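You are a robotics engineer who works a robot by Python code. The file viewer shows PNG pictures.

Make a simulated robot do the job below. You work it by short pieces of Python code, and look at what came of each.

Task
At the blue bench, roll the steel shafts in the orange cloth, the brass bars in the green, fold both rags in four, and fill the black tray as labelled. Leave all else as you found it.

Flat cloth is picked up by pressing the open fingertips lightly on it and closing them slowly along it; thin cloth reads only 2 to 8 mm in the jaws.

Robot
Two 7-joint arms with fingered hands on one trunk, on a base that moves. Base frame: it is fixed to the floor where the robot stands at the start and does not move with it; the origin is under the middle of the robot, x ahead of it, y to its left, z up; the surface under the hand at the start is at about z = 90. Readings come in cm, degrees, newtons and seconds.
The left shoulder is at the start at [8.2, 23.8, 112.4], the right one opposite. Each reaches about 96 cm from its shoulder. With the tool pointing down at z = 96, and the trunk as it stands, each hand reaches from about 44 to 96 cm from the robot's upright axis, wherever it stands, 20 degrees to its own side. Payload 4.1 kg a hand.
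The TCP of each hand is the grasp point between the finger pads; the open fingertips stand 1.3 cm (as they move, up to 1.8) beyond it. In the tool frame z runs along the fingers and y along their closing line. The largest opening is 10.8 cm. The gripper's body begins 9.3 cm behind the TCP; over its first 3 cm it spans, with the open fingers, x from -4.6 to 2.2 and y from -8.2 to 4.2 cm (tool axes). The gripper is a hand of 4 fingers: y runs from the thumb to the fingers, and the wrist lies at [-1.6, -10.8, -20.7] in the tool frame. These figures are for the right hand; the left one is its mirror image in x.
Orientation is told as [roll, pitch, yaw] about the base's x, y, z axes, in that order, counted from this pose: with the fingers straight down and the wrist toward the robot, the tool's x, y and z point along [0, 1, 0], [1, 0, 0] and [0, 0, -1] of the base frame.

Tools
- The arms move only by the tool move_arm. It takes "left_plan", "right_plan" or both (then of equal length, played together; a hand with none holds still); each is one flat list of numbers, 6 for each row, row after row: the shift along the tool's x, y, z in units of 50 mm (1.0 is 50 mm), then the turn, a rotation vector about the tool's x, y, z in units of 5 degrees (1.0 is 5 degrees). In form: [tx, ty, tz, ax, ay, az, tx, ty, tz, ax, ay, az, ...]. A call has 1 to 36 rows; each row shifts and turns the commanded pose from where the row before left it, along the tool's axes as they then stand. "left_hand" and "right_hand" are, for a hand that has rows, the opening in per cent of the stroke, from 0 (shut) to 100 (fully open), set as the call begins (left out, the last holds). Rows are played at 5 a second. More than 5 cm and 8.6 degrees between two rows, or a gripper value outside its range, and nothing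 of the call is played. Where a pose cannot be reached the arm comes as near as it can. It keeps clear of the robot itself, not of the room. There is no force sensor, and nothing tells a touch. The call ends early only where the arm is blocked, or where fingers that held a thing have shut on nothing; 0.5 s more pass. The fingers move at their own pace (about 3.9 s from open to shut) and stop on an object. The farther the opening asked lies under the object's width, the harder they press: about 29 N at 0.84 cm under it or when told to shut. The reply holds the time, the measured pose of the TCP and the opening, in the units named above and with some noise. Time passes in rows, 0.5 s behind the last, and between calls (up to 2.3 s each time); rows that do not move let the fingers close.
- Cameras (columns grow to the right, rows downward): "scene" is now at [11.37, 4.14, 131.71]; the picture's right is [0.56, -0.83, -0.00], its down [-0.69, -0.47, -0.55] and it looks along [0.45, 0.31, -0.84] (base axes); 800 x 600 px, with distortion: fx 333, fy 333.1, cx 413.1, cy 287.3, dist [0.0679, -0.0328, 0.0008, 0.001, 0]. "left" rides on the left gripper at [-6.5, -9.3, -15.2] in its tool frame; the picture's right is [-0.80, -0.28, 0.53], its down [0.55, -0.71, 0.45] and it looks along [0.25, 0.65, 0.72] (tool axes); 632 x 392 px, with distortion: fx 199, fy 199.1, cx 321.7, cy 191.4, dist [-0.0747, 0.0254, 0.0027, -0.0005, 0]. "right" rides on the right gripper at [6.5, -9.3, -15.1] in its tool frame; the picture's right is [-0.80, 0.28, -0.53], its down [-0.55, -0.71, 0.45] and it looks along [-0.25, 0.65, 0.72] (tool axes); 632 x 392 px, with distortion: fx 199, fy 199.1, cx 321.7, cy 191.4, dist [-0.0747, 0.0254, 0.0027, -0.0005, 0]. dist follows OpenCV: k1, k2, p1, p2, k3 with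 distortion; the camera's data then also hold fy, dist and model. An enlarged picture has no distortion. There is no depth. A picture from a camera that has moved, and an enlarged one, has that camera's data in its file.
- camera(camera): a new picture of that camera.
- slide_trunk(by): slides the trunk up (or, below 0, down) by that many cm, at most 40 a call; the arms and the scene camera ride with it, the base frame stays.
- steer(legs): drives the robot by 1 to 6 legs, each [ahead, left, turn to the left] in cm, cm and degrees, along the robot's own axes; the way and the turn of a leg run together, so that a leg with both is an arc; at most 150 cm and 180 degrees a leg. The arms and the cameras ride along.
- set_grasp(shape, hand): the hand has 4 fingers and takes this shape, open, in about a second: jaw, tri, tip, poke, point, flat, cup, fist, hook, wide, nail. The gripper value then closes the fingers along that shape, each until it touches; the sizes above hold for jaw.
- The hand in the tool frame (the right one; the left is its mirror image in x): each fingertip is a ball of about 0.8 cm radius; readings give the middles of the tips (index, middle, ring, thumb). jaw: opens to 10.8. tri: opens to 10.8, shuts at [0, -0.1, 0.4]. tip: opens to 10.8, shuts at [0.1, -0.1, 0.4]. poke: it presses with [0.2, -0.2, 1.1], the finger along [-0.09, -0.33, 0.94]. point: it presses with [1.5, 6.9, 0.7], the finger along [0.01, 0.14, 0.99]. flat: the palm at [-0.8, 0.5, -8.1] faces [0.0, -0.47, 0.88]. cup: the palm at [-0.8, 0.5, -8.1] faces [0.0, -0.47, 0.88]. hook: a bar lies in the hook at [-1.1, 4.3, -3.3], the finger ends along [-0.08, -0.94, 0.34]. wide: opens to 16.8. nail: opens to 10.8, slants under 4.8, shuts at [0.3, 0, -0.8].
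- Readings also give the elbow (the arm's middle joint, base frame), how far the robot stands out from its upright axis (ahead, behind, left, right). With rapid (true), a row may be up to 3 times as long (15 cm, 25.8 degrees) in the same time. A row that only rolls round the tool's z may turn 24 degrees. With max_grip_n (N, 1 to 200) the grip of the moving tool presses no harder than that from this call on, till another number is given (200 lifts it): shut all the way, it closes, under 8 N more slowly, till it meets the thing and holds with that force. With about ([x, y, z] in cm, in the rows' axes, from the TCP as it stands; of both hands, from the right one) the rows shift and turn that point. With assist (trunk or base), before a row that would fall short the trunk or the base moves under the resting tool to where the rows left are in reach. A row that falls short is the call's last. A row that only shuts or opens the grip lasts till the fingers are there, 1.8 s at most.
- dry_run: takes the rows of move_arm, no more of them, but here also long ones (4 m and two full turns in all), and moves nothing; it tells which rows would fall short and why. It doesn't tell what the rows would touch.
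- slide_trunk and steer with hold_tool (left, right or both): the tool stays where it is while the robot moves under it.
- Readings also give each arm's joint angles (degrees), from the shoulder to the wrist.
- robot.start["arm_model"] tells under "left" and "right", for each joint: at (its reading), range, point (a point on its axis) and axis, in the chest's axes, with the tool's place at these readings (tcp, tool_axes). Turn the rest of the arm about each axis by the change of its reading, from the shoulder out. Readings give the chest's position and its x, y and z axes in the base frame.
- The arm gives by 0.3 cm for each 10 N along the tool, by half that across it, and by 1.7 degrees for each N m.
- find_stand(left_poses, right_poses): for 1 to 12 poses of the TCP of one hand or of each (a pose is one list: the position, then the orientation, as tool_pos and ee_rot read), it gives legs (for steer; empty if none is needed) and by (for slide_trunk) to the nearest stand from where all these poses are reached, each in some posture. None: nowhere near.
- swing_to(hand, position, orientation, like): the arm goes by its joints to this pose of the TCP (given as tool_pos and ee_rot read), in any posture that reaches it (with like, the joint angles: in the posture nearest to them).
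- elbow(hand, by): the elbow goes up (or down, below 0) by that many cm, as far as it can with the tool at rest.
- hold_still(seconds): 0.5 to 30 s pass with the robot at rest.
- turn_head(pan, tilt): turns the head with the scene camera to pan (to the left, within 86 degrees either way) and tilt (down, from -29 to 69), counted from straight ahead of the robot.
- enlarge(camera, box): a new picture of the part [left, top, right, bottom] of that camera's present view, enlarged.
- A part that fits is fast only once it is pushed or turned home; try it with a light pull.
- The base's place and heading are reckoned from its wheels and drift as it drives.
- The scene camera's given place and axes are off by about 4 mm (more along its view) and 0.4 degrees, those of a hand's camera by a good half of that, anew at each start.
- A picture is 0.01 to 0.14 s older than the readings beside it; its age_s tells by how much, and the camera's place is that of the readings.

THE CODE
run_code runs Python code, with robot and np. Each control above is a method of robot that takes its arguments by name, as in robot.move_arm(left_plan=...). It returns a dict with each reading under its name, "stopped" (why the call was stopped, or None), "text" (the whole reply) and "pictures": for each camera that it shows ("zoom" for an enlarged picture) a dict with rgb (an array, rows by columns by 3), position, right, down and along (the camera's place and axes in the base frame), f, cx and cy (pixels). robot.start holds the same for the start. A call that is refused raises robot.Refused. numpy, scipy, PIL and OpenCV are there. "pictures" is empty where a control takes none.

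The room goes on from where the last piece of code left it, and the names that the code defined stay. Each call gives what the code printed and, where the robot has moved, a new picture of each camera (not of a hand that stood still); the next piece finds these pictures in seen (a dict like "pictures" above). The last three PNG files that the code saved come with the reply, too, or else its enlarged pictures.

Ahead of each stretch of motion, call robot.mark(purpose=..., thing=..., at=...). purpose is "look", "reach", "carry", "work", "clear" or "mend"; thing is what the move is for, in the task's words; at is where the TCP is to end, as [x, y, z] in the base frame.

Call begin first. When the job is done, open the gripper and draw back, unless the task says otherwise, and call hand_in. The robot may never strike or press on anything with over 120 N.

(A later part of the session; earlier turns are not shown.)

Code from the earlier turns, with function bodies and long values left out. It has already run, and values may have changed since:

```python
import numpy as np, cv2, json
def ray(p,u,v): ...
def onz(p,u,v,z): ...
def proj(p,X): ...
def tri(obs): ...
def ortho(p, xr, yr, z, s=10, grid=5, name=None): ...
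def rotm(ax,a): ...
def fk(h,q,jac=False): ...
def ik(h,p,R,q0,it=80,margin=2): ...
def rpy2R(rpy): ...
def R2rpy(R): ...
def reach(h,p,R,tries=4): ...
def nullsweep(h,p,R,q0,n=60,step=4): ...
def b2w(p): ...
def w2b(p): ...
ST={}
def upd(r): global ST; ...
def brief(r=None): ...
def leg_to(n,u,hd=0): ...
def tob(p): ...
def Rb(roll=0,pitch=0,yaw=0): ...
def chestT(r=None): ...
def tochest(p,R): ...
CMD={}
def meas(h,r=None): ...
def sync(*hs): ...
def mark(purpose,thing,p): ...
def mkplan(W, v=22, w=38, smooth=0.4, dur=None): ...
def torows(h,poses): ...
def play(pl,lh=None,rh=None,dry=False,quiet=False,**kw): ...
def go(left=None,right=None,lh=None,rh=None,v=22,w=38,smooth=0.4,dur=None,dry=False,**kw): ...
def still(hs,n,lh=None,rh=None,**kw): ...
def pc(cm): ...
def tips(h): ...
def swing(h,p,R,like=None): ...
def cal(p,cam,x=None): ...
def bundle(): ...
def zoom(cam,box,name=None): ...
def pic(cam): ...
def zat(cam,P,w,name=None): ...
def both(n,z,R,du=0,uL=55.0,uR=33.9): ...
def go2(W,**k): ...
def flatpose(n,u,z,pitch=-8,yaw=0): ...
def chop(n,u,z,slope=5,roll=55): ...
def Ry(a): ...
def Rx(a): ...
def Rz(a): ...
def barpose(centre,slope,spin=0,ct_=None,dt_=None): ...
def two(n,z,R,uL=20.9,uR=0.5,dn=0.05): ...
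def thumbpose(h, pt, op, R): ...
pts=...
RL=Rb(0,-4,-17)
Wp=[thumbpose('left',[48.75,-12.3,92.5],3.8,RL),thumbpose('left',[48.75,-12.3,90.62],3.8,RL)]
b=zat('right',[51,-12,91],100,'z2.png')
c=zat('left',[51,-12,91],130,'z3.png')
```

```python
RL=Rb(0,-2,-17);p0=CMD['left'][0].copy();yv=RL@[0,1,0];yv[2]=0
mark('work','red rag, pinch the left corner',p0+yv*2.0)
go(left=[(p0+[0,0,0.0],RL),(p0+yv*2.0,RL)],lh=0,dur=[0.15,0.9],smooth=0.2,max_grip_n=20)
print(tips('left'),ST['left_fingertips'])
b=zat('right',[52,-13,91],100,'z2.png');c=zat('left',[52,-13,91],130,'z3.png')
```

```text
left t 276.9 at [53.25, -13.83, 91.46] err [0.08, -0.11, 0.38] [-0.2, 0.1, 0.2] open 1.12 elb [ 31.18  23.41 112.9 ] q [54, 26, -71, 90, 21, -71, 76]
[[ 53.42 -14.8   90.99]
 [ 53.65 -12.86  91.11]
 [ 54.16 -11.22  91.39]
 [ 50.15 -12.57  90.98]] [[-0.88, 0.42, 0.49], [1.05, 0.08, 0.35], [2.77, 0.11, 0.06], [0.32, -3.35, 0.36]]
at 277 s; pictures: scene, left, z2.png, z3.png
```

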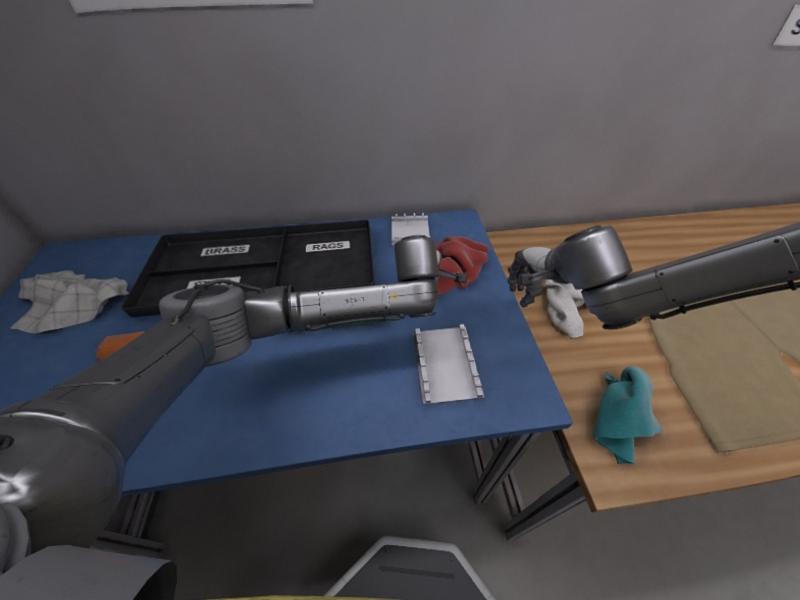

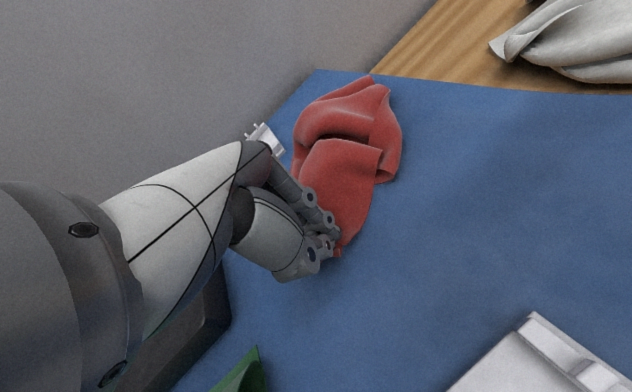

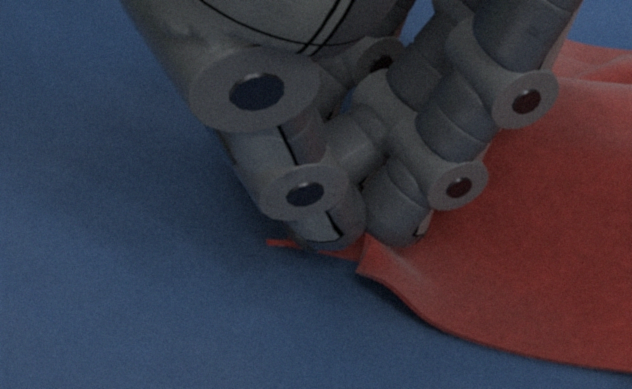

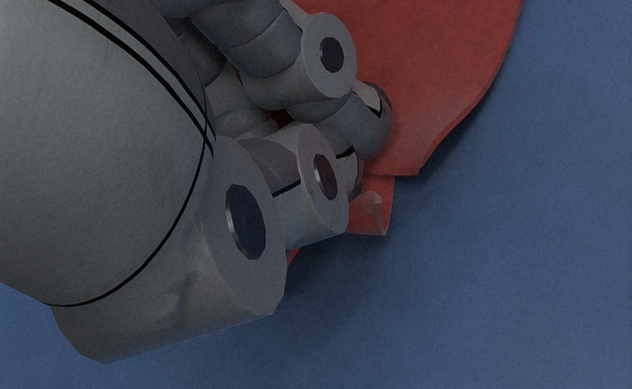

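```python
p0=CMD['left'][0].copy()
mark('work','red rag, lift the left corner',p0+[0,0,4])
go(left=[(p0+[0,0,4],RL)],v=4)
print(tips('left'),ST['left_fingertips'])
b=zat('right',[53,-13,93],130,'z2.png');c=zat('left',[53,-14,93],170,'z3.png')
```

```text
left t 279.4 at [53.25, -13.74, 95.08] err [0.07, -0.01, 0.0] [-0.3, -0.2, 0.2] open 0.48 elb [ 32.22  24.02 114.6 ] q [56, 28, -69, 95, 23, -75, 76]
[[ 53.27 -14.67  94.68]
 [ 53.87 -12.85  94.64]
 [ 54.48 -11.27  95.08]
 [ 51.96 -13.32  94.93]] [[-0.88, 0.27, 0.41], [1.03, 0.32, 0.45], [2.72, 0.46, 0.01], [0.03, -1.36, 0.1]]
at 279 s; pictures: scene, left, z2.png, z3.png
```

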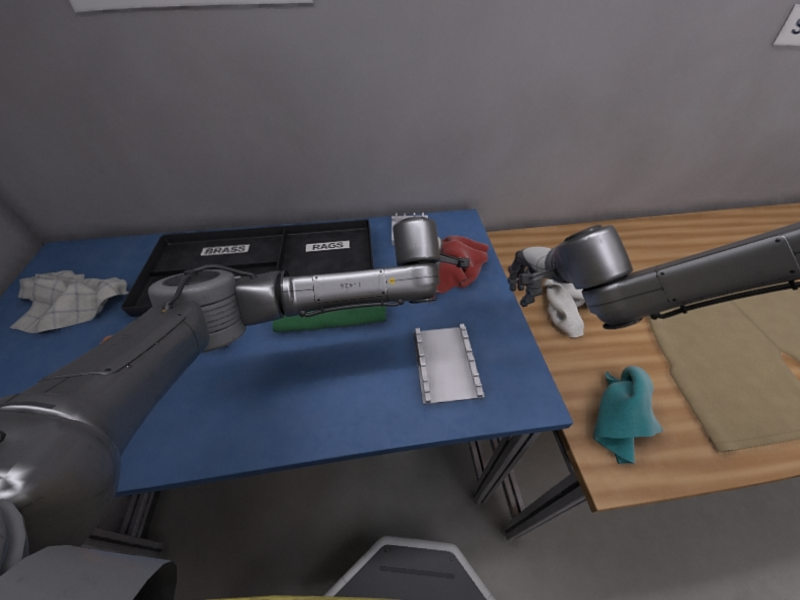

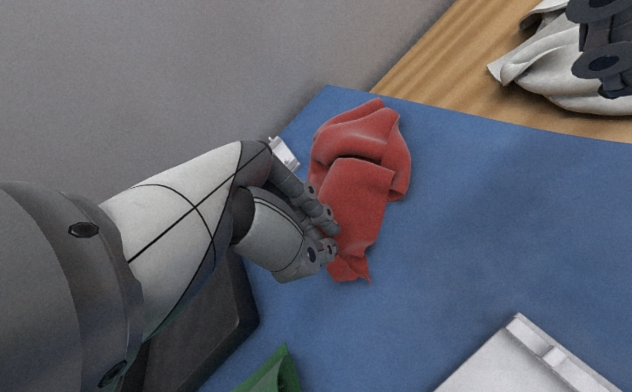

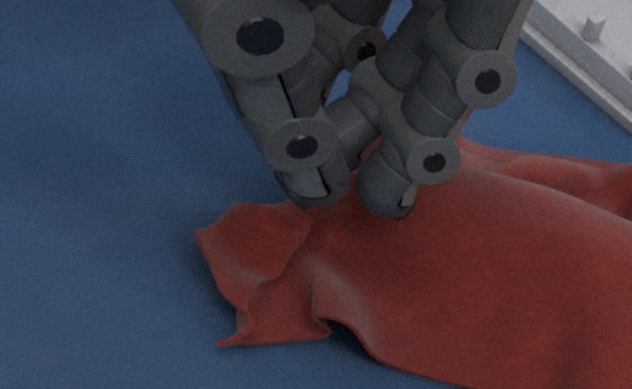

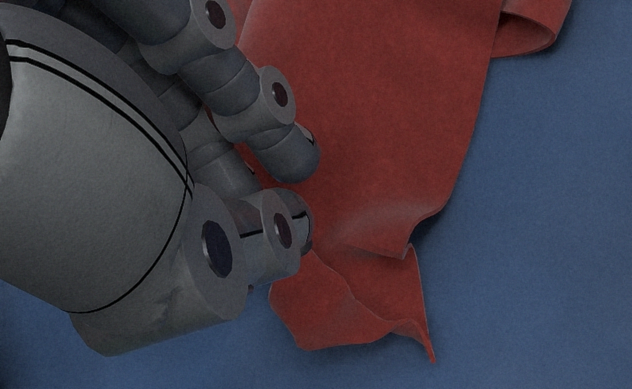

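```python
pts={'sharp':[(b,217,345),(c,435,364)],'p2':[(b,197,232),(c,298,348)],'zf':[(b,331,334),(c,405,258)],'p3':[(b,240,203),(c,270,290)],'e':[(b,378,360),(c,445,208)]}
for k,v in pts.items(): print(k,*tri(v))
im=ortho(c,(44,60),(-22,-5),90.4,s=45,grid=2,name='o.png')
```

```text
sharp [ 48.66 -13.15  90.15] [0.05, 0.05]
p2 [ 51.55 -10.33  90.27] [0.08, 0.08]
zf [ 51.75 -14.36  89.28] [0.23, 0.23]
p3 [ 53.13 -10.62  90.73] [0.06, 0.06]
e [ 51.59 -16.15  89.82] [0.09, 0.09]
at 279 s; pictures: o.png
```

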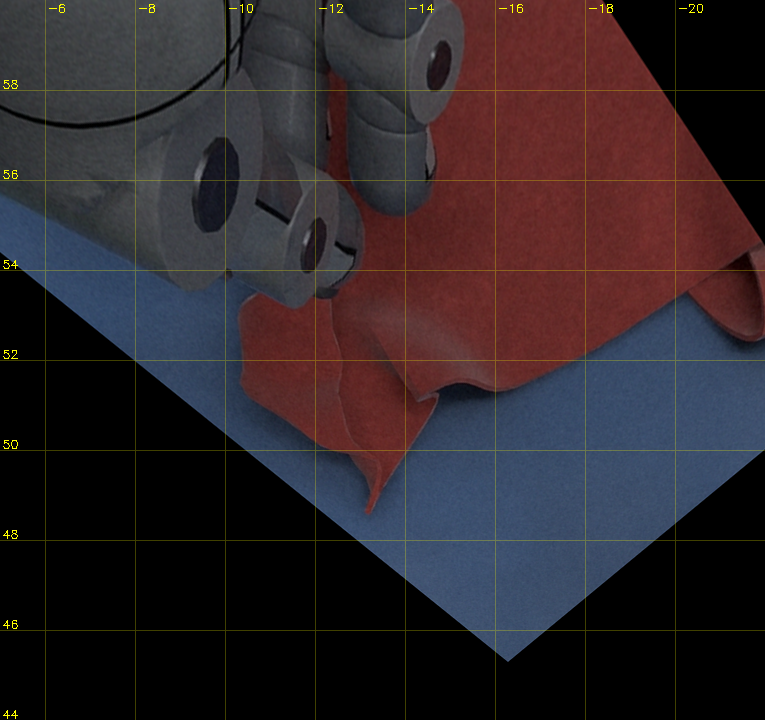

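```python
def pinch(h,adv=2.0,ease=0.17,t=1.0,force=29,verbose=True):
    p0,R=CMD[h];yv=R@[0,1,0];yv[2]=0;yv/=np.linalg.norm(yv)
    k={h[0]+'h':0}
    try:
        go(**{h:[(p0+yv*adv,R),(p0+yv*adv+[0,0,ease],R),(None,None)]},dur=[t,0.3,0.7],smooth=0.2,max_grip_n=force,**k)
    except RuntimeError: sync(h)
    if verbose: print(ST[h+'_fingertips'])
sync('left')
RL=Rb(0,-2.3,-24)
Wp=[thumbpose('left',[50.2,-12.55,93.2],3.9,RL),thumbpose('left',[50.2,-12.55,90.8],3.9,RL)]
mark('mend','red rag, take the left corner anew',Wp[-1][0])
go(left=Wp,lh=pc(3.9),dur=[1.2,0.6])
print(tips('left'))
c=zat('left',[52,-13,91],130,'z1.png')
pinch('left')
print(tips('left'))
b=zat('right',[53,-13,91],100,'z2.png');c=zat('left',[53,-13,91],130,'z3.png')
```

```text
left t 282.1 at [52.66, -13.77, 91.4] err [0.0, -0.05, 0.22] [0.3, 0.1, 0.2] open 3.91 elb [ 31.51  24.77 113.5 ] q [54, 28, -72, 92, 22, -67, 71]
[[ 54.73 -15.68  91.1 ]
 [ 55.52 -13.93  91.08]
 [ 56.37 -12.42  91.44]
 [ 50.15 -12.51  91.02]]
left t 284.8 at [54.44, -14.52, 91.45] err [-0.04, 0.01, 0.1] [0.3, 0.3, 0.2] open 0.0 elb [ 31.81  23.42 114.  ] q [56, 27, -72, 88, 24, -65, 69]
[[-0.94, 0.3, 0.5], [0.89, 0.34, 0.4], [2.69, 0.01, 0.07], [-0.08, -0.87, 0.4]]
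[[ 54.35 -15.51  90.96]
 [ 55.13 -13.85  91.06]
 [ 55.54 -12.07  91.39]
 [ 53.63 -14.25  91.02]]
at 285 s; pictures: scene, left, z1.png, z2.png, z3.png
```

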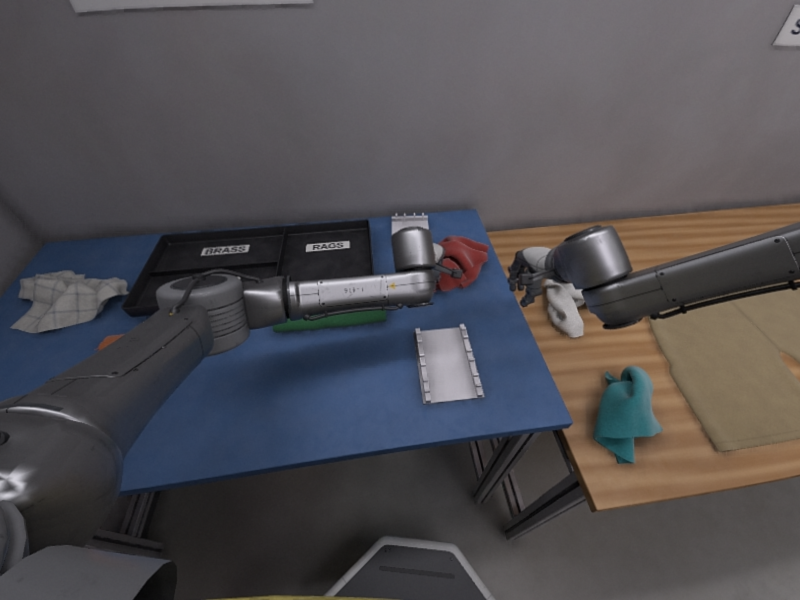

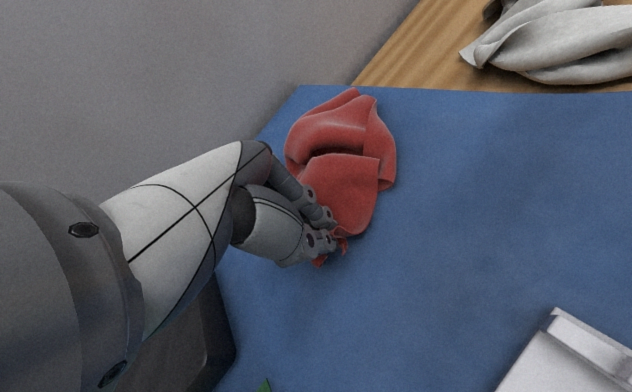

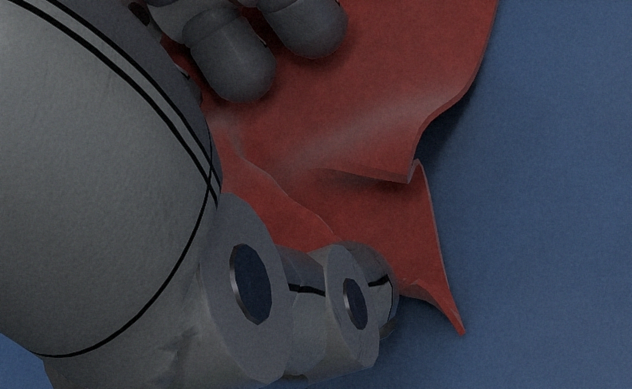

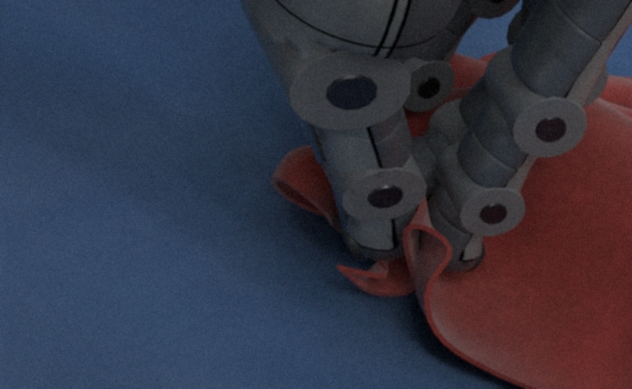

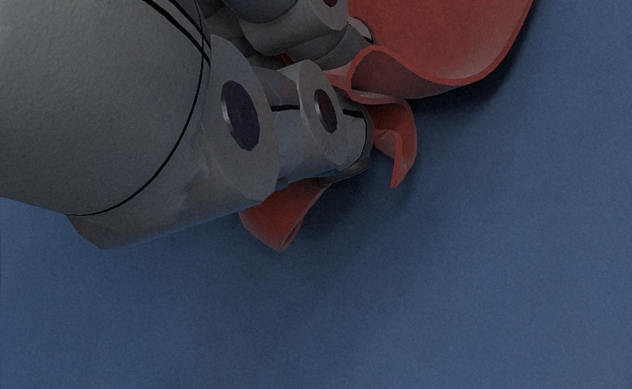

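```python
p0=CMD['left'][0].copy()
mark('work','red rag, lift the left corner and draw the edge out',[52,-3,103])
go(left=[(p0+[0,0,4],RL),([53,-8,100],RL),([52,-3,103],Rb(0,-2,-25))],v=[5,8,8])
print(ST['left_fingertips'])
a=zat('scene',[58,-16,94],130,'z1.png');b=zat('right',[56,-15,95],260,'z2.png');c=zat('left',[56,-18,92],200,'z3.png')
```

```text
left t 288.4 at [52.02, -3.0, 102.98] err [0.02, -0.0, -0.02] [0.0, 0.3, 0.1] open 0.0 elb [ 31.64  35.84 120.4 ] q [56, 47, -64, 115, 34, -74, 67]
[[-0.94, 0.3, 0.5], [0.89, 0.34, 0.4], [2.69, 0.01, 0.07], [-0.08, -0.87, 0.4]]
at 289 s; pictures: scene, left, z1.png, z2.png, z3.png
```

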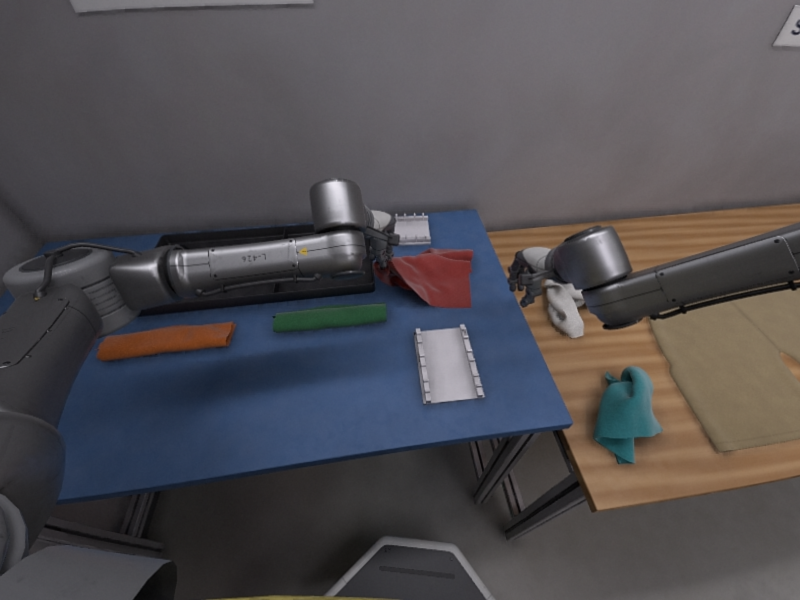

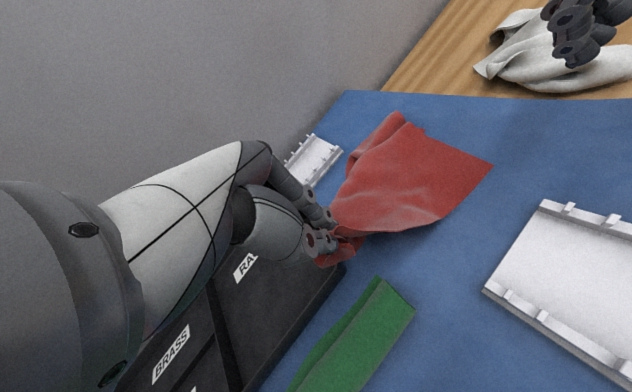

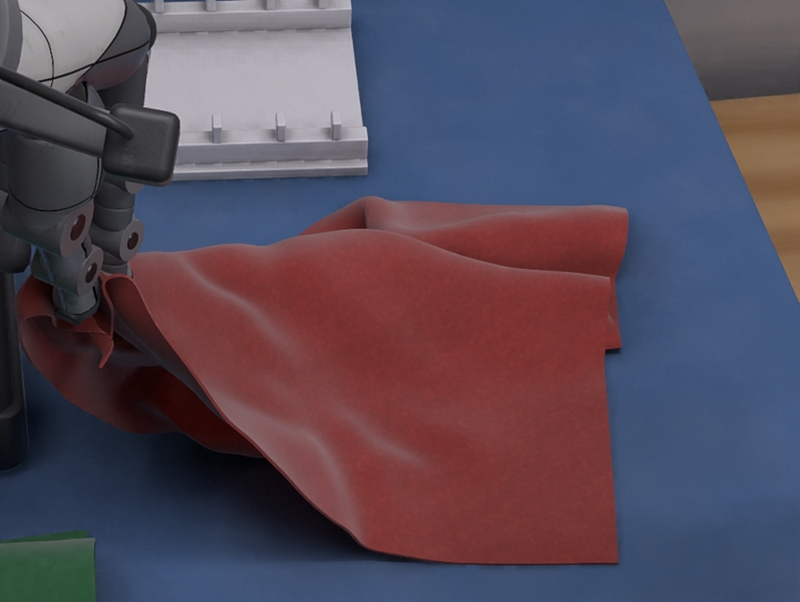

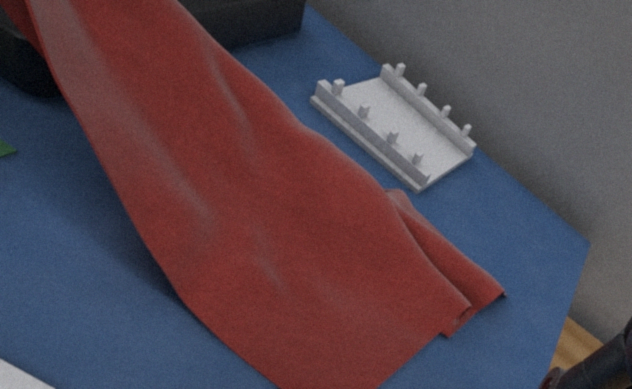

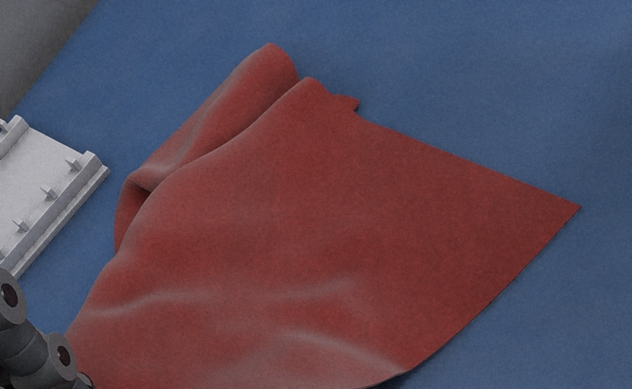

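```python
C2,e=tri([(a,619,562),(c,581,208)]);print(C2,e)
E1=onz(a,400,556,90.1);E2=onz(a,606,360,90.1);print(E1,E2,onz(a,619,562,90.1))
e1=(E1-C2);e1[2]=0;e1/=np.linalg.norm(e1);e2=(E2-C2);e2[2]=0;e2/=np.linalg.norm(e2)
yawe=np.degrees(np.arctan2(e2[1],e2[0]));print(yawe,np.degrees(np.arctan2(e1[1],e1[0])))
RR=Rb(0,-2.3,yawe+25)
tp=C2+e1*1.4+e2*0.8
Wp=[thumbpose('right',[tp[0],tp[1],94.5],3.6,RR),thumbpose('right',[tp[0],tp[1],90.82],3.6,RR)]
sync('right')
go(right=Wp,dry=True)
mark('reach','red rag, right corner',Wp[-1][0])
go(right=Wp,rh=pc(3.6),v=[14,5])
print(tips('right'))
b=zat('right',C2+[2,2,1],130,'z2.png');c=zat('left',C2+[2,2,1],100,'z3.png')
```

```text
[ 46.57 -22.75  89.78] [0.07, 0.07]
[ 47.75 -14.27  90.1 ] [ 57.18 -24.8   90.1 ] [ 46.39 -22.71  90.1 ]
-10.913090194832343 82.09868622249141
6 rows: every row is in reach
right fingertips at the last pose, as now bent (base frame): [[55.3, -3.1, 90.9], [56.2, -4.6, 90.9], [57.2, -6.2, 91.3], [52.2, -6.1, 90.8]]
right t 291.7 at [50.04, -20.81, 91.4] err [0.01, 0.01, 0.21] [-0.3, 0.2, -0.1] open 3.6 elb [ 21.19 -46.21 132.  ] q [83, 41, -118, 97, 20, -32, 101]
[[ 52.26 -19.45  91.11]
 [ 52.74 -21.18  91.12]
 [ 53.28 -22.92  91.34]
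 [ 47.59 -21.66  90.91]]
at 292 s; pictures: scene, right, z2.png, z3.png
```

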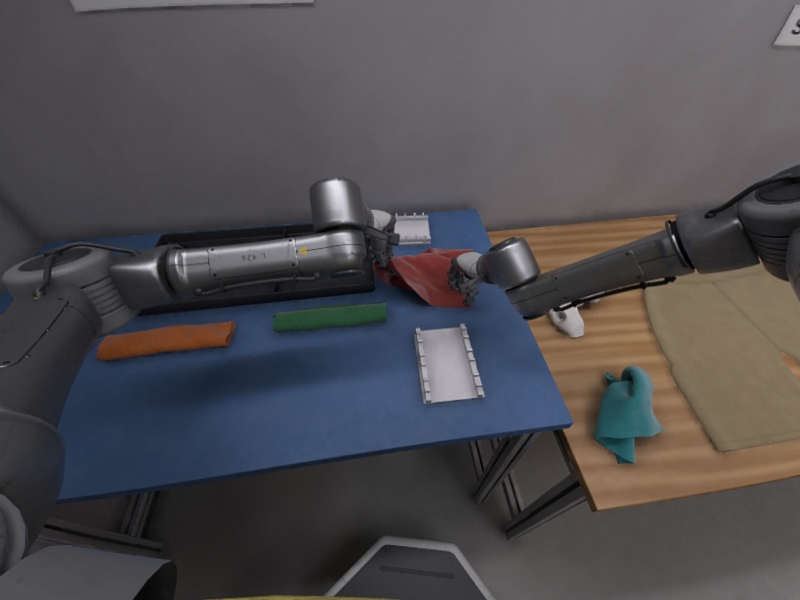

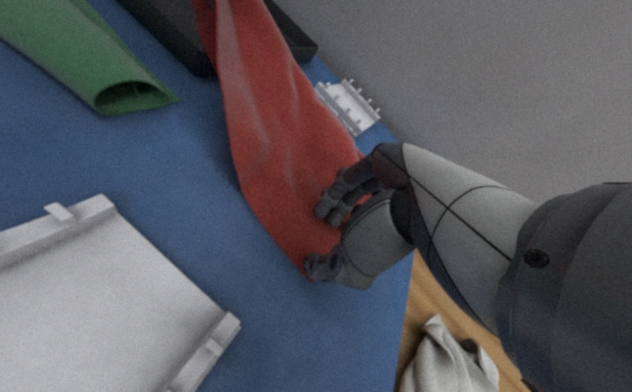

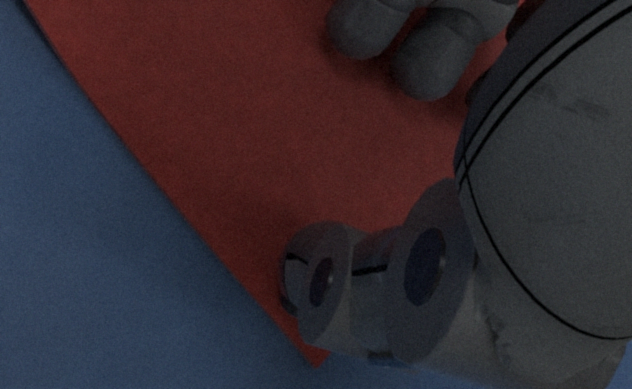

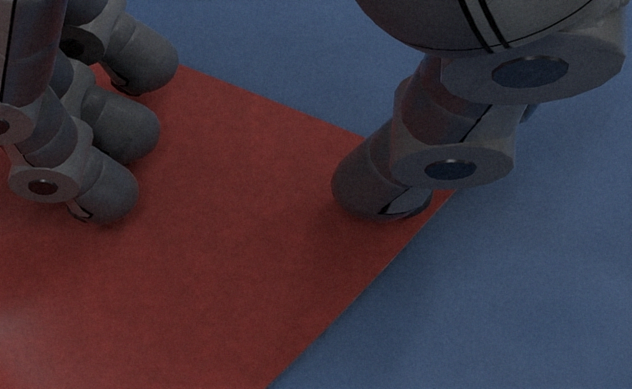

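```python
mark('work','red rag, pinch the right corner',CMD['right'][0]+[2,0.5,0])
pinch('right',adv=2.0)
print(tips('right'))
b=zat('right',C2+[4,2,1],130,'z2.png');c=zat('left',C2+[4,2,1],100,'z3.png')
```

```text
right t 295.1 at [51.88, -20.38, 91.38] err [-0.08, -0.05, 0.02] [-0.2, 0.3, -0.1] open 0.0 elb [ 21.86 -45.06 131.8 ] q [83, 39, -118, 94, 23, -31, 99]
[[0.83, 0.1, 0.44], [-1.05, -0.22, 0.4], [-2.74, 0.02, -0.02], [0.25, -0.52, 0.01]]
[[ 51.79 -19.55  90.94]
 [ 51.94 -21.45  90.97]
 [ 52.56 -23.04  91.41]
 [ 51.32 -20.27  91.35]]
at 295 s; pictures: scene, right, z2.png, z3.png
```

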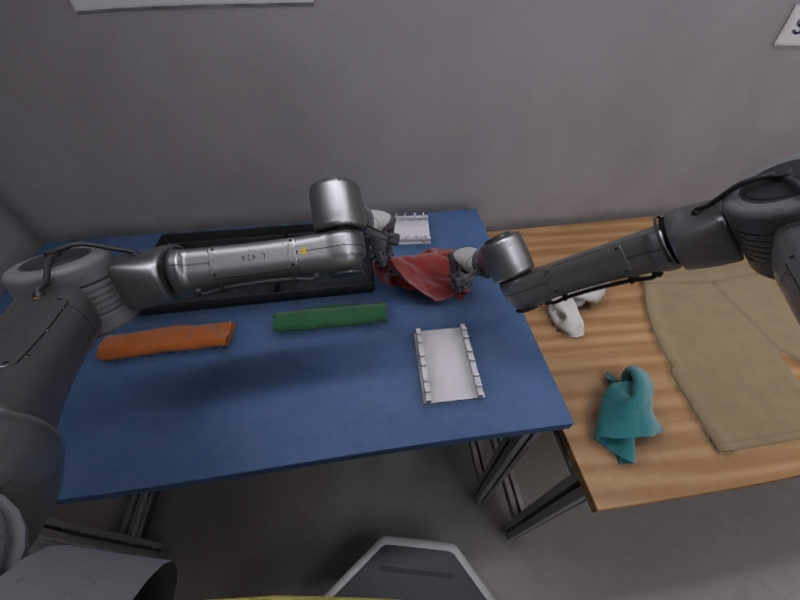

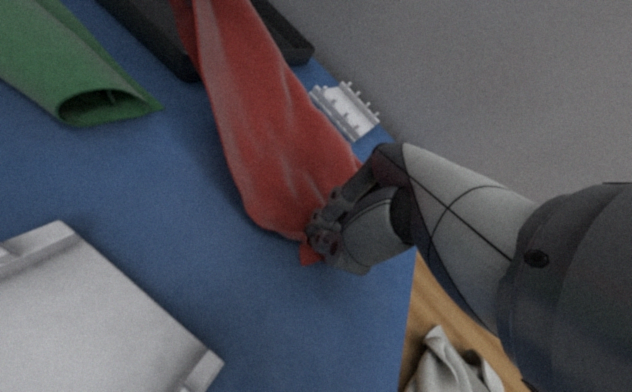

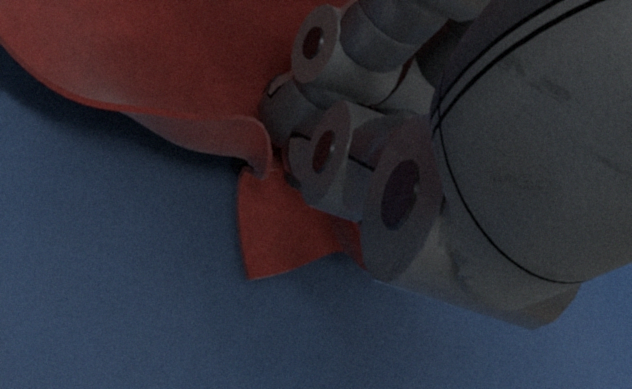

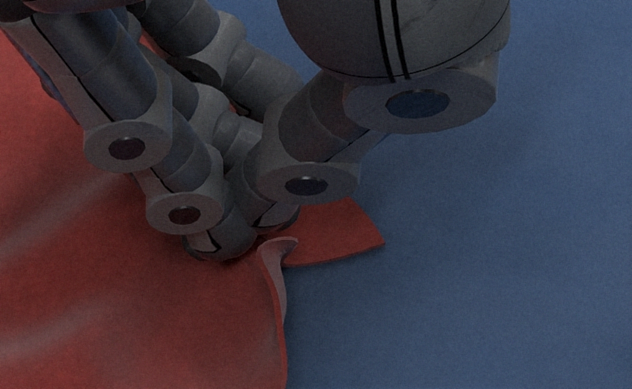

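```python
p0=CMD['right'][0].copy()
mark('work','red rag, lift the right corner',p0+[0,0,5])
go(right=[(p0+[0,0,5],None)],v=5)
print(ST['right_fingertips'])
b=zat('right',C2+[4,2,5],160,'z2.png');c=zat('left',C2+[4,2,4],160,'z3.png')
```

```text
right t 297.0 at [51.92, -20.34, 96.31] err [-0.05, -0.0, -0.05] [-0.2, 0.3, -0.1] open 0.0 elb [ 21.74 -45.12 136.6 ] q [90, 41, -120, 98, 27, -31, 99]
[[0.83, 0.1, 0.44], [-1.05, -0.22, 0.4], [-2.74, 0.02, -0.02], [0.25, -0.52, 0.01]]
at 297 s; pictures: scene, right, z2.png, z3.png
```

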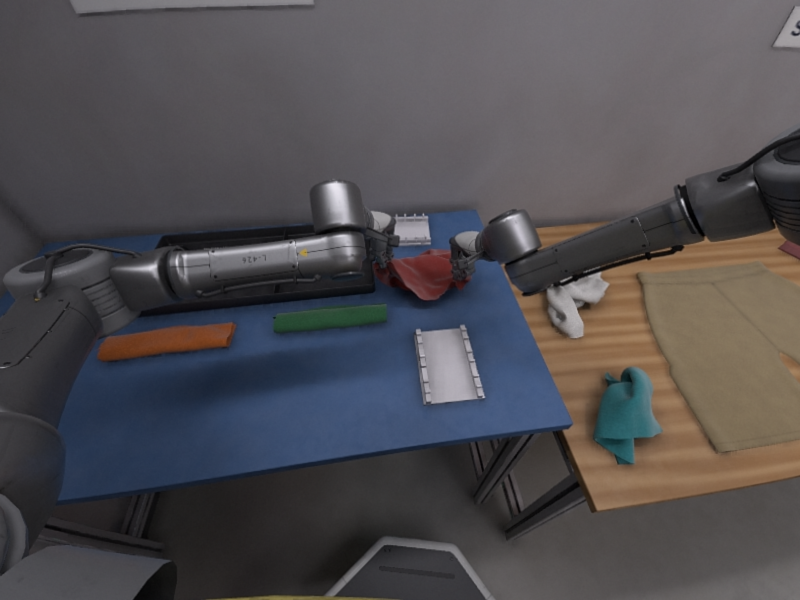

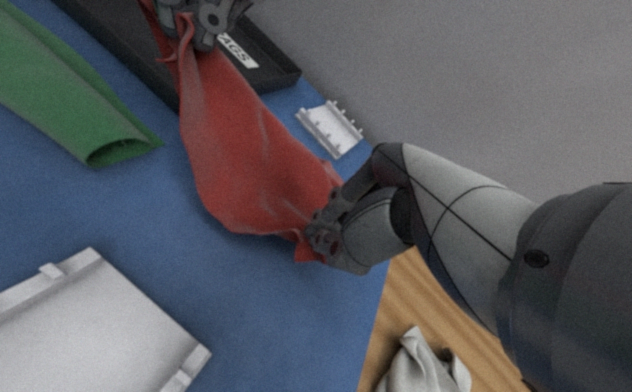

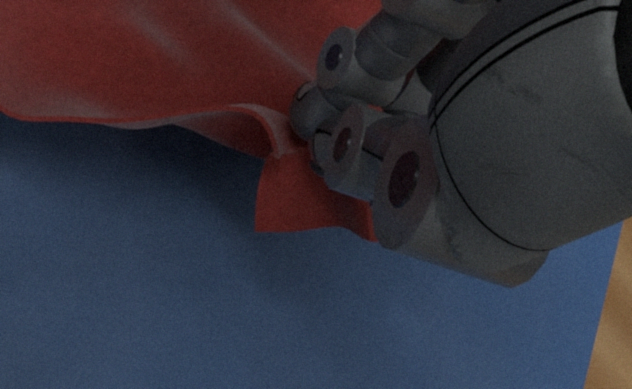

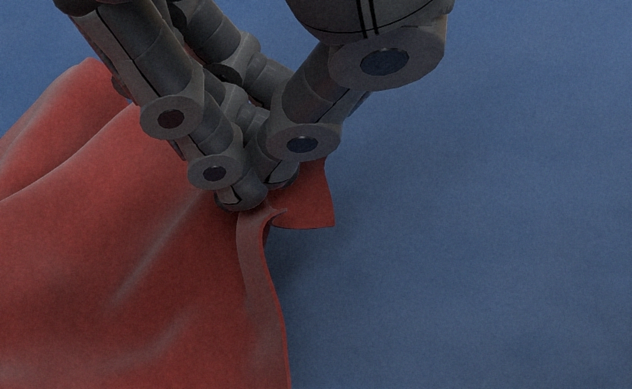

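```python
sync()
def pair(c,z,span,ang=0,pitch=0,yl=-20,yr=20):
    # c=(n,u) centre; ang = heading of the pair
    d=Rz(ang)@[0,span/2,0];c=np.array([c[0],c[1],z])
    return (c+d,Rz(ang)@Ry(pitch)@Rb(0,0,yl)),(c-d,Rz(ang)@Ry(pitch)@Rb(0,0,yr))
W=[pair((53,-12),108,21,-6,-6),pair((52,-11),116,22.5,-12,-14),pair((50,-10),122,23,-12,-20)]
go2(W,dry=True)
mark('work','red rag, lift it by two corners so it hangs open',W[-1][1][0])
go2(W,v=12,smooth=0.6)
a=zat('scene',[52,-10,108],260,'z1.png')
```

```text
9 rows: every row is in reach
left fingertips at the last pose, as now bent (base frame): [[49.8, 15.9, 121.6], [50.1, 17.6, 121.9], [50.3, 19.4, 122.3], [48.8, 17.0, 121.4]]
right fingertips at the last pose, as now bent (base frame): [[51.5, -5.2, 121.6], [52.1, -7.1, 121.7], [52.8, -8.6, 122.4], [51.1, -6.1, 121.8]]
left t 300.5 at [52.3, 1.23, 122.06] err [-0.09, -0.02, 0.06] [0.0, -0.3, -0.4] open 0.0 elb [ 30.5   42.18 129.6 ] q [63, 62, -55, 130, 36, -73, 61]
right t 300.5 at [47.48, -21.27, 122.0] err [-0.13, -0.02, 0.0] [0.2, -0.1, 0.2] open 0.0 elb [ 13.01 -48.87 152.7 ] q [114, 58, -119, 127, 28, -51, 105]
at 301 s; pictures: scene, right, left, z1.png
```

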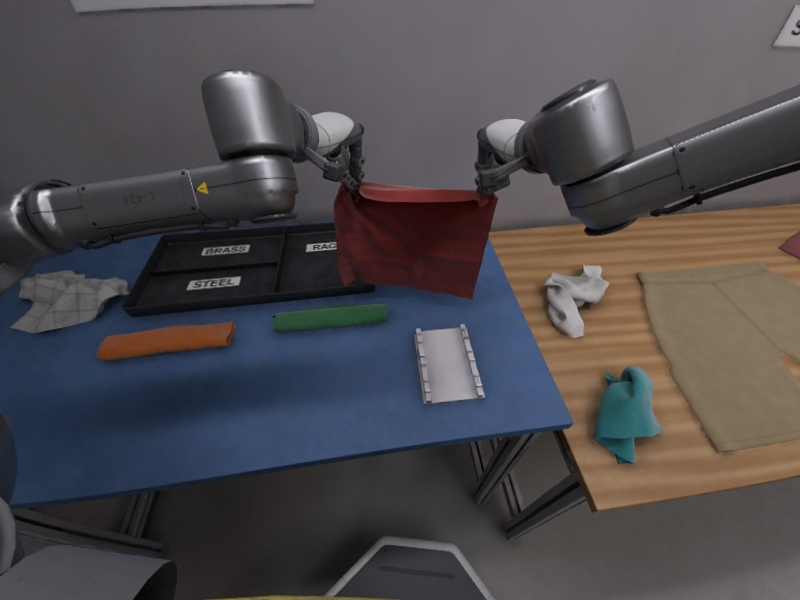

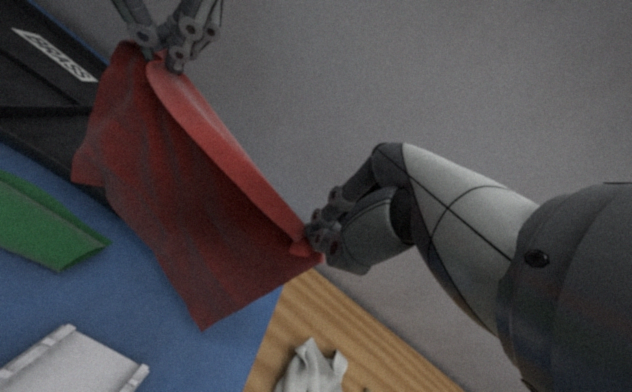

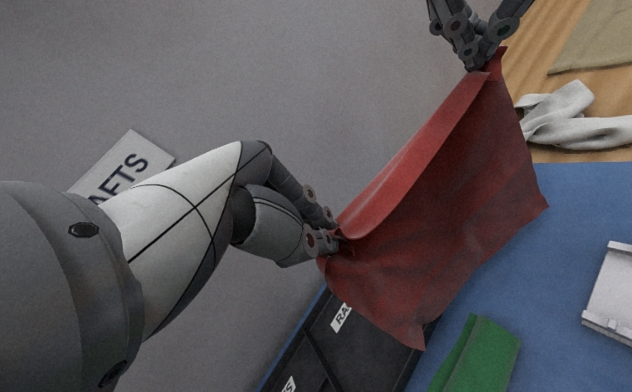

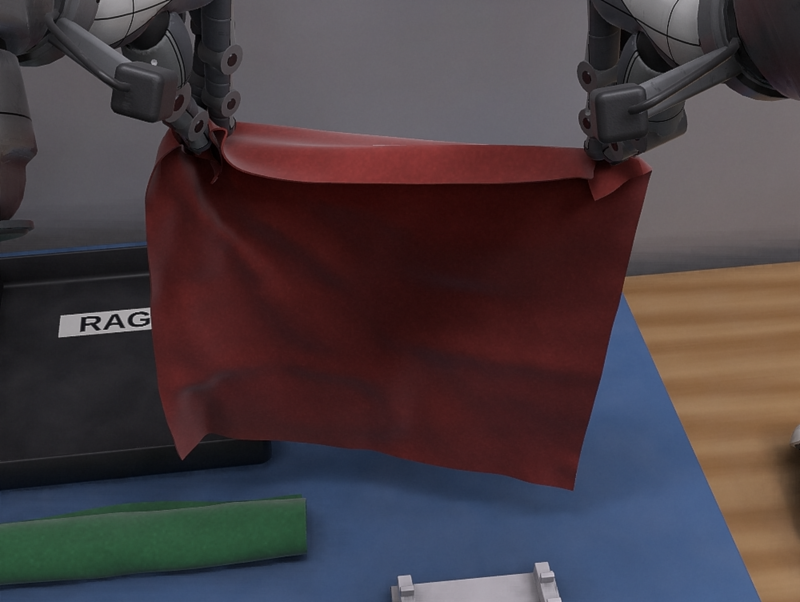

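```python
b=pic('right');c=pic('left')
BR,e1=tri([(a,574,490),(b,202,331),(c,549,206)]);BL,e2=tri([(a,182,461),(b,71,180),(c,424,350)])
print(BR,e1,BL,e2,np.linalg.norm(BR-BL))
print('TRside',tri([(a,651,170),(b,326,258),(c,506,46)]),'TRcorner',tri([(a,594,200),(b,291,250)]))
print(tips('left').mean(0),tips('right').mean(0))
c=zat('left',[50,-10,118],330,'z3.png');b=zat('right',[52,-2,120],200,'z2.png')
```

```text
[ 46.46 -22.61  92.66] [0.13, 0.15, 0.15] [51.76  6.96 94.96] [0.84, 0.59, 0.44] 30.1340658288188
TRside (array([ 46.46, -23.18, 120.5 ]), [0.12, 0.27, 0.16]) TRcorner (array([ 47.06, -20.53, 118.21]), [0.04, 0.04])
[ 52.7    1.78 121.8 ] [ 47.49 -21.98 121.83]
at 304 s; pictures: z3.png, z2.png
```

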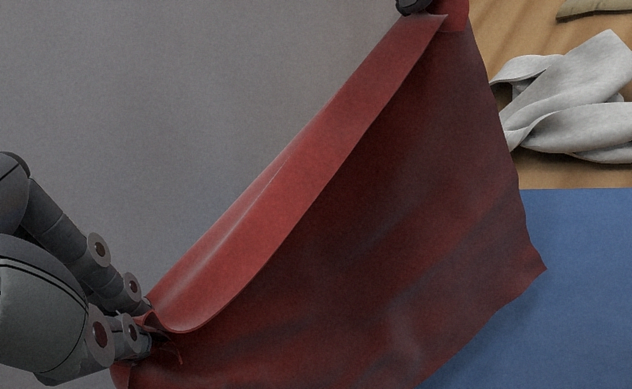

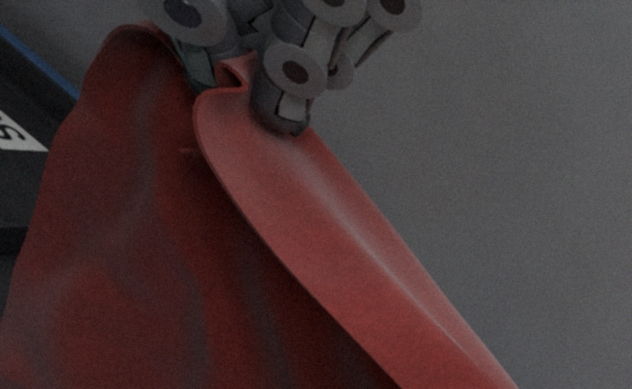

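```python
mark('carry','red rag to the free part of the bench',[38,3,126])
go(left=[(CMD['left'][0]+[0,0,2],None)],right=[(CMD['right'][0]+[0,0,3.8],None)],v=10)
upd(robot.steer(legs=[leg_to(-27,11,0)]));brief();sync()
a=zat('scene',[38,14,110],330,'z1.png')
```

```text
left t 305.9 at [52.28, 1.25, 124.01] err [-0.11, -0.0, 0.01] [0.1, -0.2, -0.4] open 0.0 elb [ 30.66  42.03 130.8 ] q [65, 62, -54, 130, 39, -74, 61]
right t 305.9 at [47.47, -21.31, 125.8] err [-0.14, -0.06, -0.0] [0.2, -0.1, 0.2] open 0.0 elb [ 11.35 -48.46 155.3 ] q [120, 60, -119, 127, 34, -49, 102]
t 308.1 stopped None | robot n,u,hd [-27.03  10.89] 0.0 out [69.0, 29.0, 58.0, 50.0] chest z 132.04
  left nuz [38.54, 26.03, 124.01] rpy [  7.3 -18.9 -21.6] open 0.0 jaw q [65.1, 62.4, -53.8, 129.7, 39.1, -73.9, 60.6] elb [  8.9   61.47 130.8 ]
  right nuz [38.49, 3.08, 125.85] rpy [ -7.2 -18.9  21.3] open 0.0 jaw q [120.1, 59.4, -118.9, 126.8, 34.4, -48.8, 101.9] elb [  8.82 -30.88 155.4 ]
at 309 s; pictures: scene, right, left, z1.png
```

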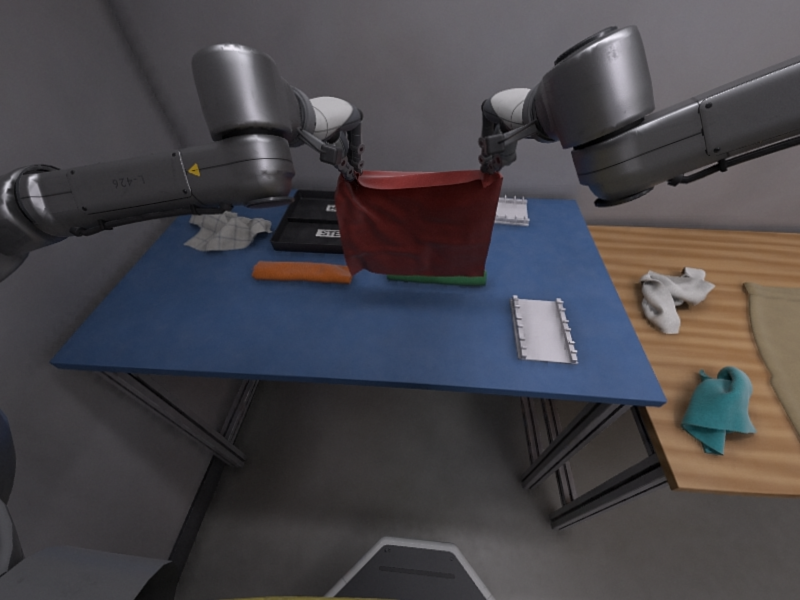

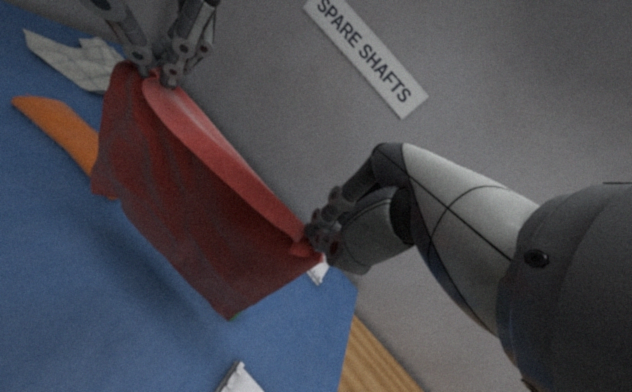

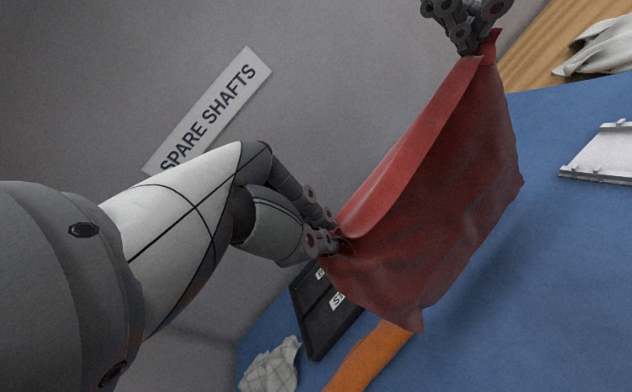

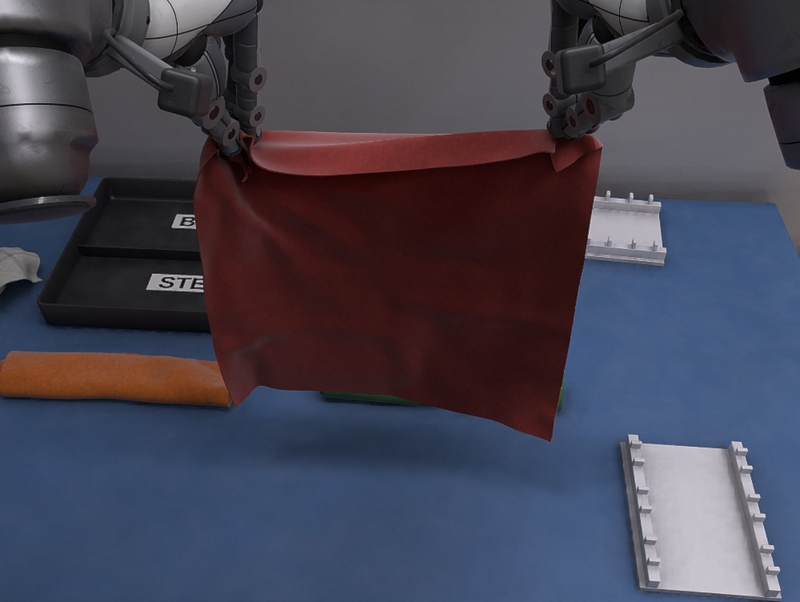

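```python
def pr(n,z,pitch=0,dn=0,dz=0,uL=26.2,uR=3.0,yl=-20,yr=20):
    return (np.array([n+dn,uL,z+dz]),Ry(pitch)@Rb(0,0,yl)),(np.array([n,uR,z]),Ry(pitch)@Rb(0,0,yr))
W=[pr(21,123,-6,dz=-1.6),pr(19.3,120.3,-4,dz=-1.6),pr(21.5,118,-4,dz=-1.6),pr(38.5,102.3,-4,dz=-1.4)]
go2(W+[pr(32,99,-3,1,-0.5),pr(24,91.8,-2,1.5)],dry=True)
mark('work','red rag, lay the lower half down',W[-1][1][0])
go2(W[:2],v=[12,6],smooth=0.8)
a0=zat('scene',[22,14,100],380,'z2.png')
go2(W[2:],v=[6,9],smooth=0.5)
a=zat('scene',[30,15,93],260,'z1.png')
```

```text
17 rows: left hand would fall short: row 4, 5, 6 (row 4: joint 4, 6 at its end (1 is at the shoulder); short by 1.5 cm and 1.0 degrees; another posture of the arm reaches the last pose; with assist the robot looks for a place from which the rows are in reach)
right hand would fall short: row 5, 6 (row 5: joint 3, 4 at its end (1 is at the shoulder); short by 2.1 cm and 2.0 degrees; another posture of the arm reaches the last pose; with assist the robot looks for a place from which the rows are in reach)
left fingertips at the last pose, as now bent (base frame): [[16.8, 31.7, 91.3], [16.8, 33.4, 91.4], [16.7, 35.3, 91.7], [15.6, 32.6, 91.4]]
right fingertips at the last pose, as now bent (base frame): [[21.6, 10.8, 91.4], [22.5, 9.0, 91.4], [23.7, 7.8, 91.8], [21.6, 10.0, 91.8]]
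left t 314.8 at [27.11, 26.12, 122.34] err [7.81, -0.08, 3.64] [0.1, -6.8, -0.2] open 0.0 elb [ 10.17  51.53 113.7 ] q [46, 35, -21, 144, 41, -116, 46]
LARGE ERROR time: 314.8
left_tool_pos: [18.0, 33.06, 122.34]
left_ee_rot: [3.8, -10.1, -3.0]
left_opening: 0.0
left_shape: jaw
left_fingertips: [[-0.94, 0.3, 0.5], [0.89, 0.34, 0.4], [2.69, 0.01, 0.07], [-0.08, -0.87, 0.4]]
left_joint angles: [46.1, 35.3, -20.9, 144.4, 41.2, -115.6, 45.8]
left_elbow: [-5.8, 52.2, 113.7]
left hand out of reach, approached as far as the arm can: row 8 (row 8: joint 4, 6 at its end (1 is at the shoulder); short by 1.6 cm and 1.0 degrees)
right_tool_pos: [23.45, 10.5, 123.7]
right_ee_rot: [-3.1, -9.1, 37.9]
right_opening: 0.0
right_shape: jaw
right_fingertips: [[0.83, 0.1, 0.44], [-1.05, -0.22, 0.4], [-2.74, 0.02, -0.02], [0.16, -0.32, -0.01]]
right_joint angles: [135.3, 59.9, -131.5, 144.2, 39.2, -46.5, 113.6]
right_elbow: [12.7, -27.0, 161.7]
left joints allow a turn about the tool's z of: [250.0, 0.0]
right joints allow a turn about the tool's z of: [130.0, -50.0]
trunk travel left (down, up): [-82.7, 11.3]
robot x, y, heading: [-29.03, 2.25, 17.5]
stands out: [58.0, 29.0, 49.0, 48.0]
chest position: [-28.45, 2.15, 132.11]
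chest axes: [[0.9538, 0.3003, -0.0034], [-0.3003, 0.9538, -0.0003], [0.0031, 0.0013, 1.0]]
head pan, tilt: [5.0, 48.0]
Traceback (most recent call last):
  File "code96", line 7, in <module>
    go2(W[:2],v=[12,6],smooth=0.8)
    ~~~^^^^^^^^^^^^^^^^^^^^^^^^^^^
  File "code30", line 3, in go2
    def go2(W,**k): return go(left=[w[0] for w in W],right=[w[1] for w in W],**k)
                           ~~^^^^^^^^^^^^^^^^^^^^^^^^^^^^^^^^^^^^^^^^^^^^^^^^^^^^
  File "code14", line 57, in go
    return play(mkplan(W,v,w,smooth,dur),lh,rh,dry,**kw)
  File "code14", line 53, in play
    if np.linalg.norm(e)>1.5: print('LARGE ERROR',r['text']);raise RuntimeError('off')
                                                             ^^^^^^^^^^^^^^^^^^^^^^^^^
RuntimeError: off
at 315 s; pictures: scene, right, left
```

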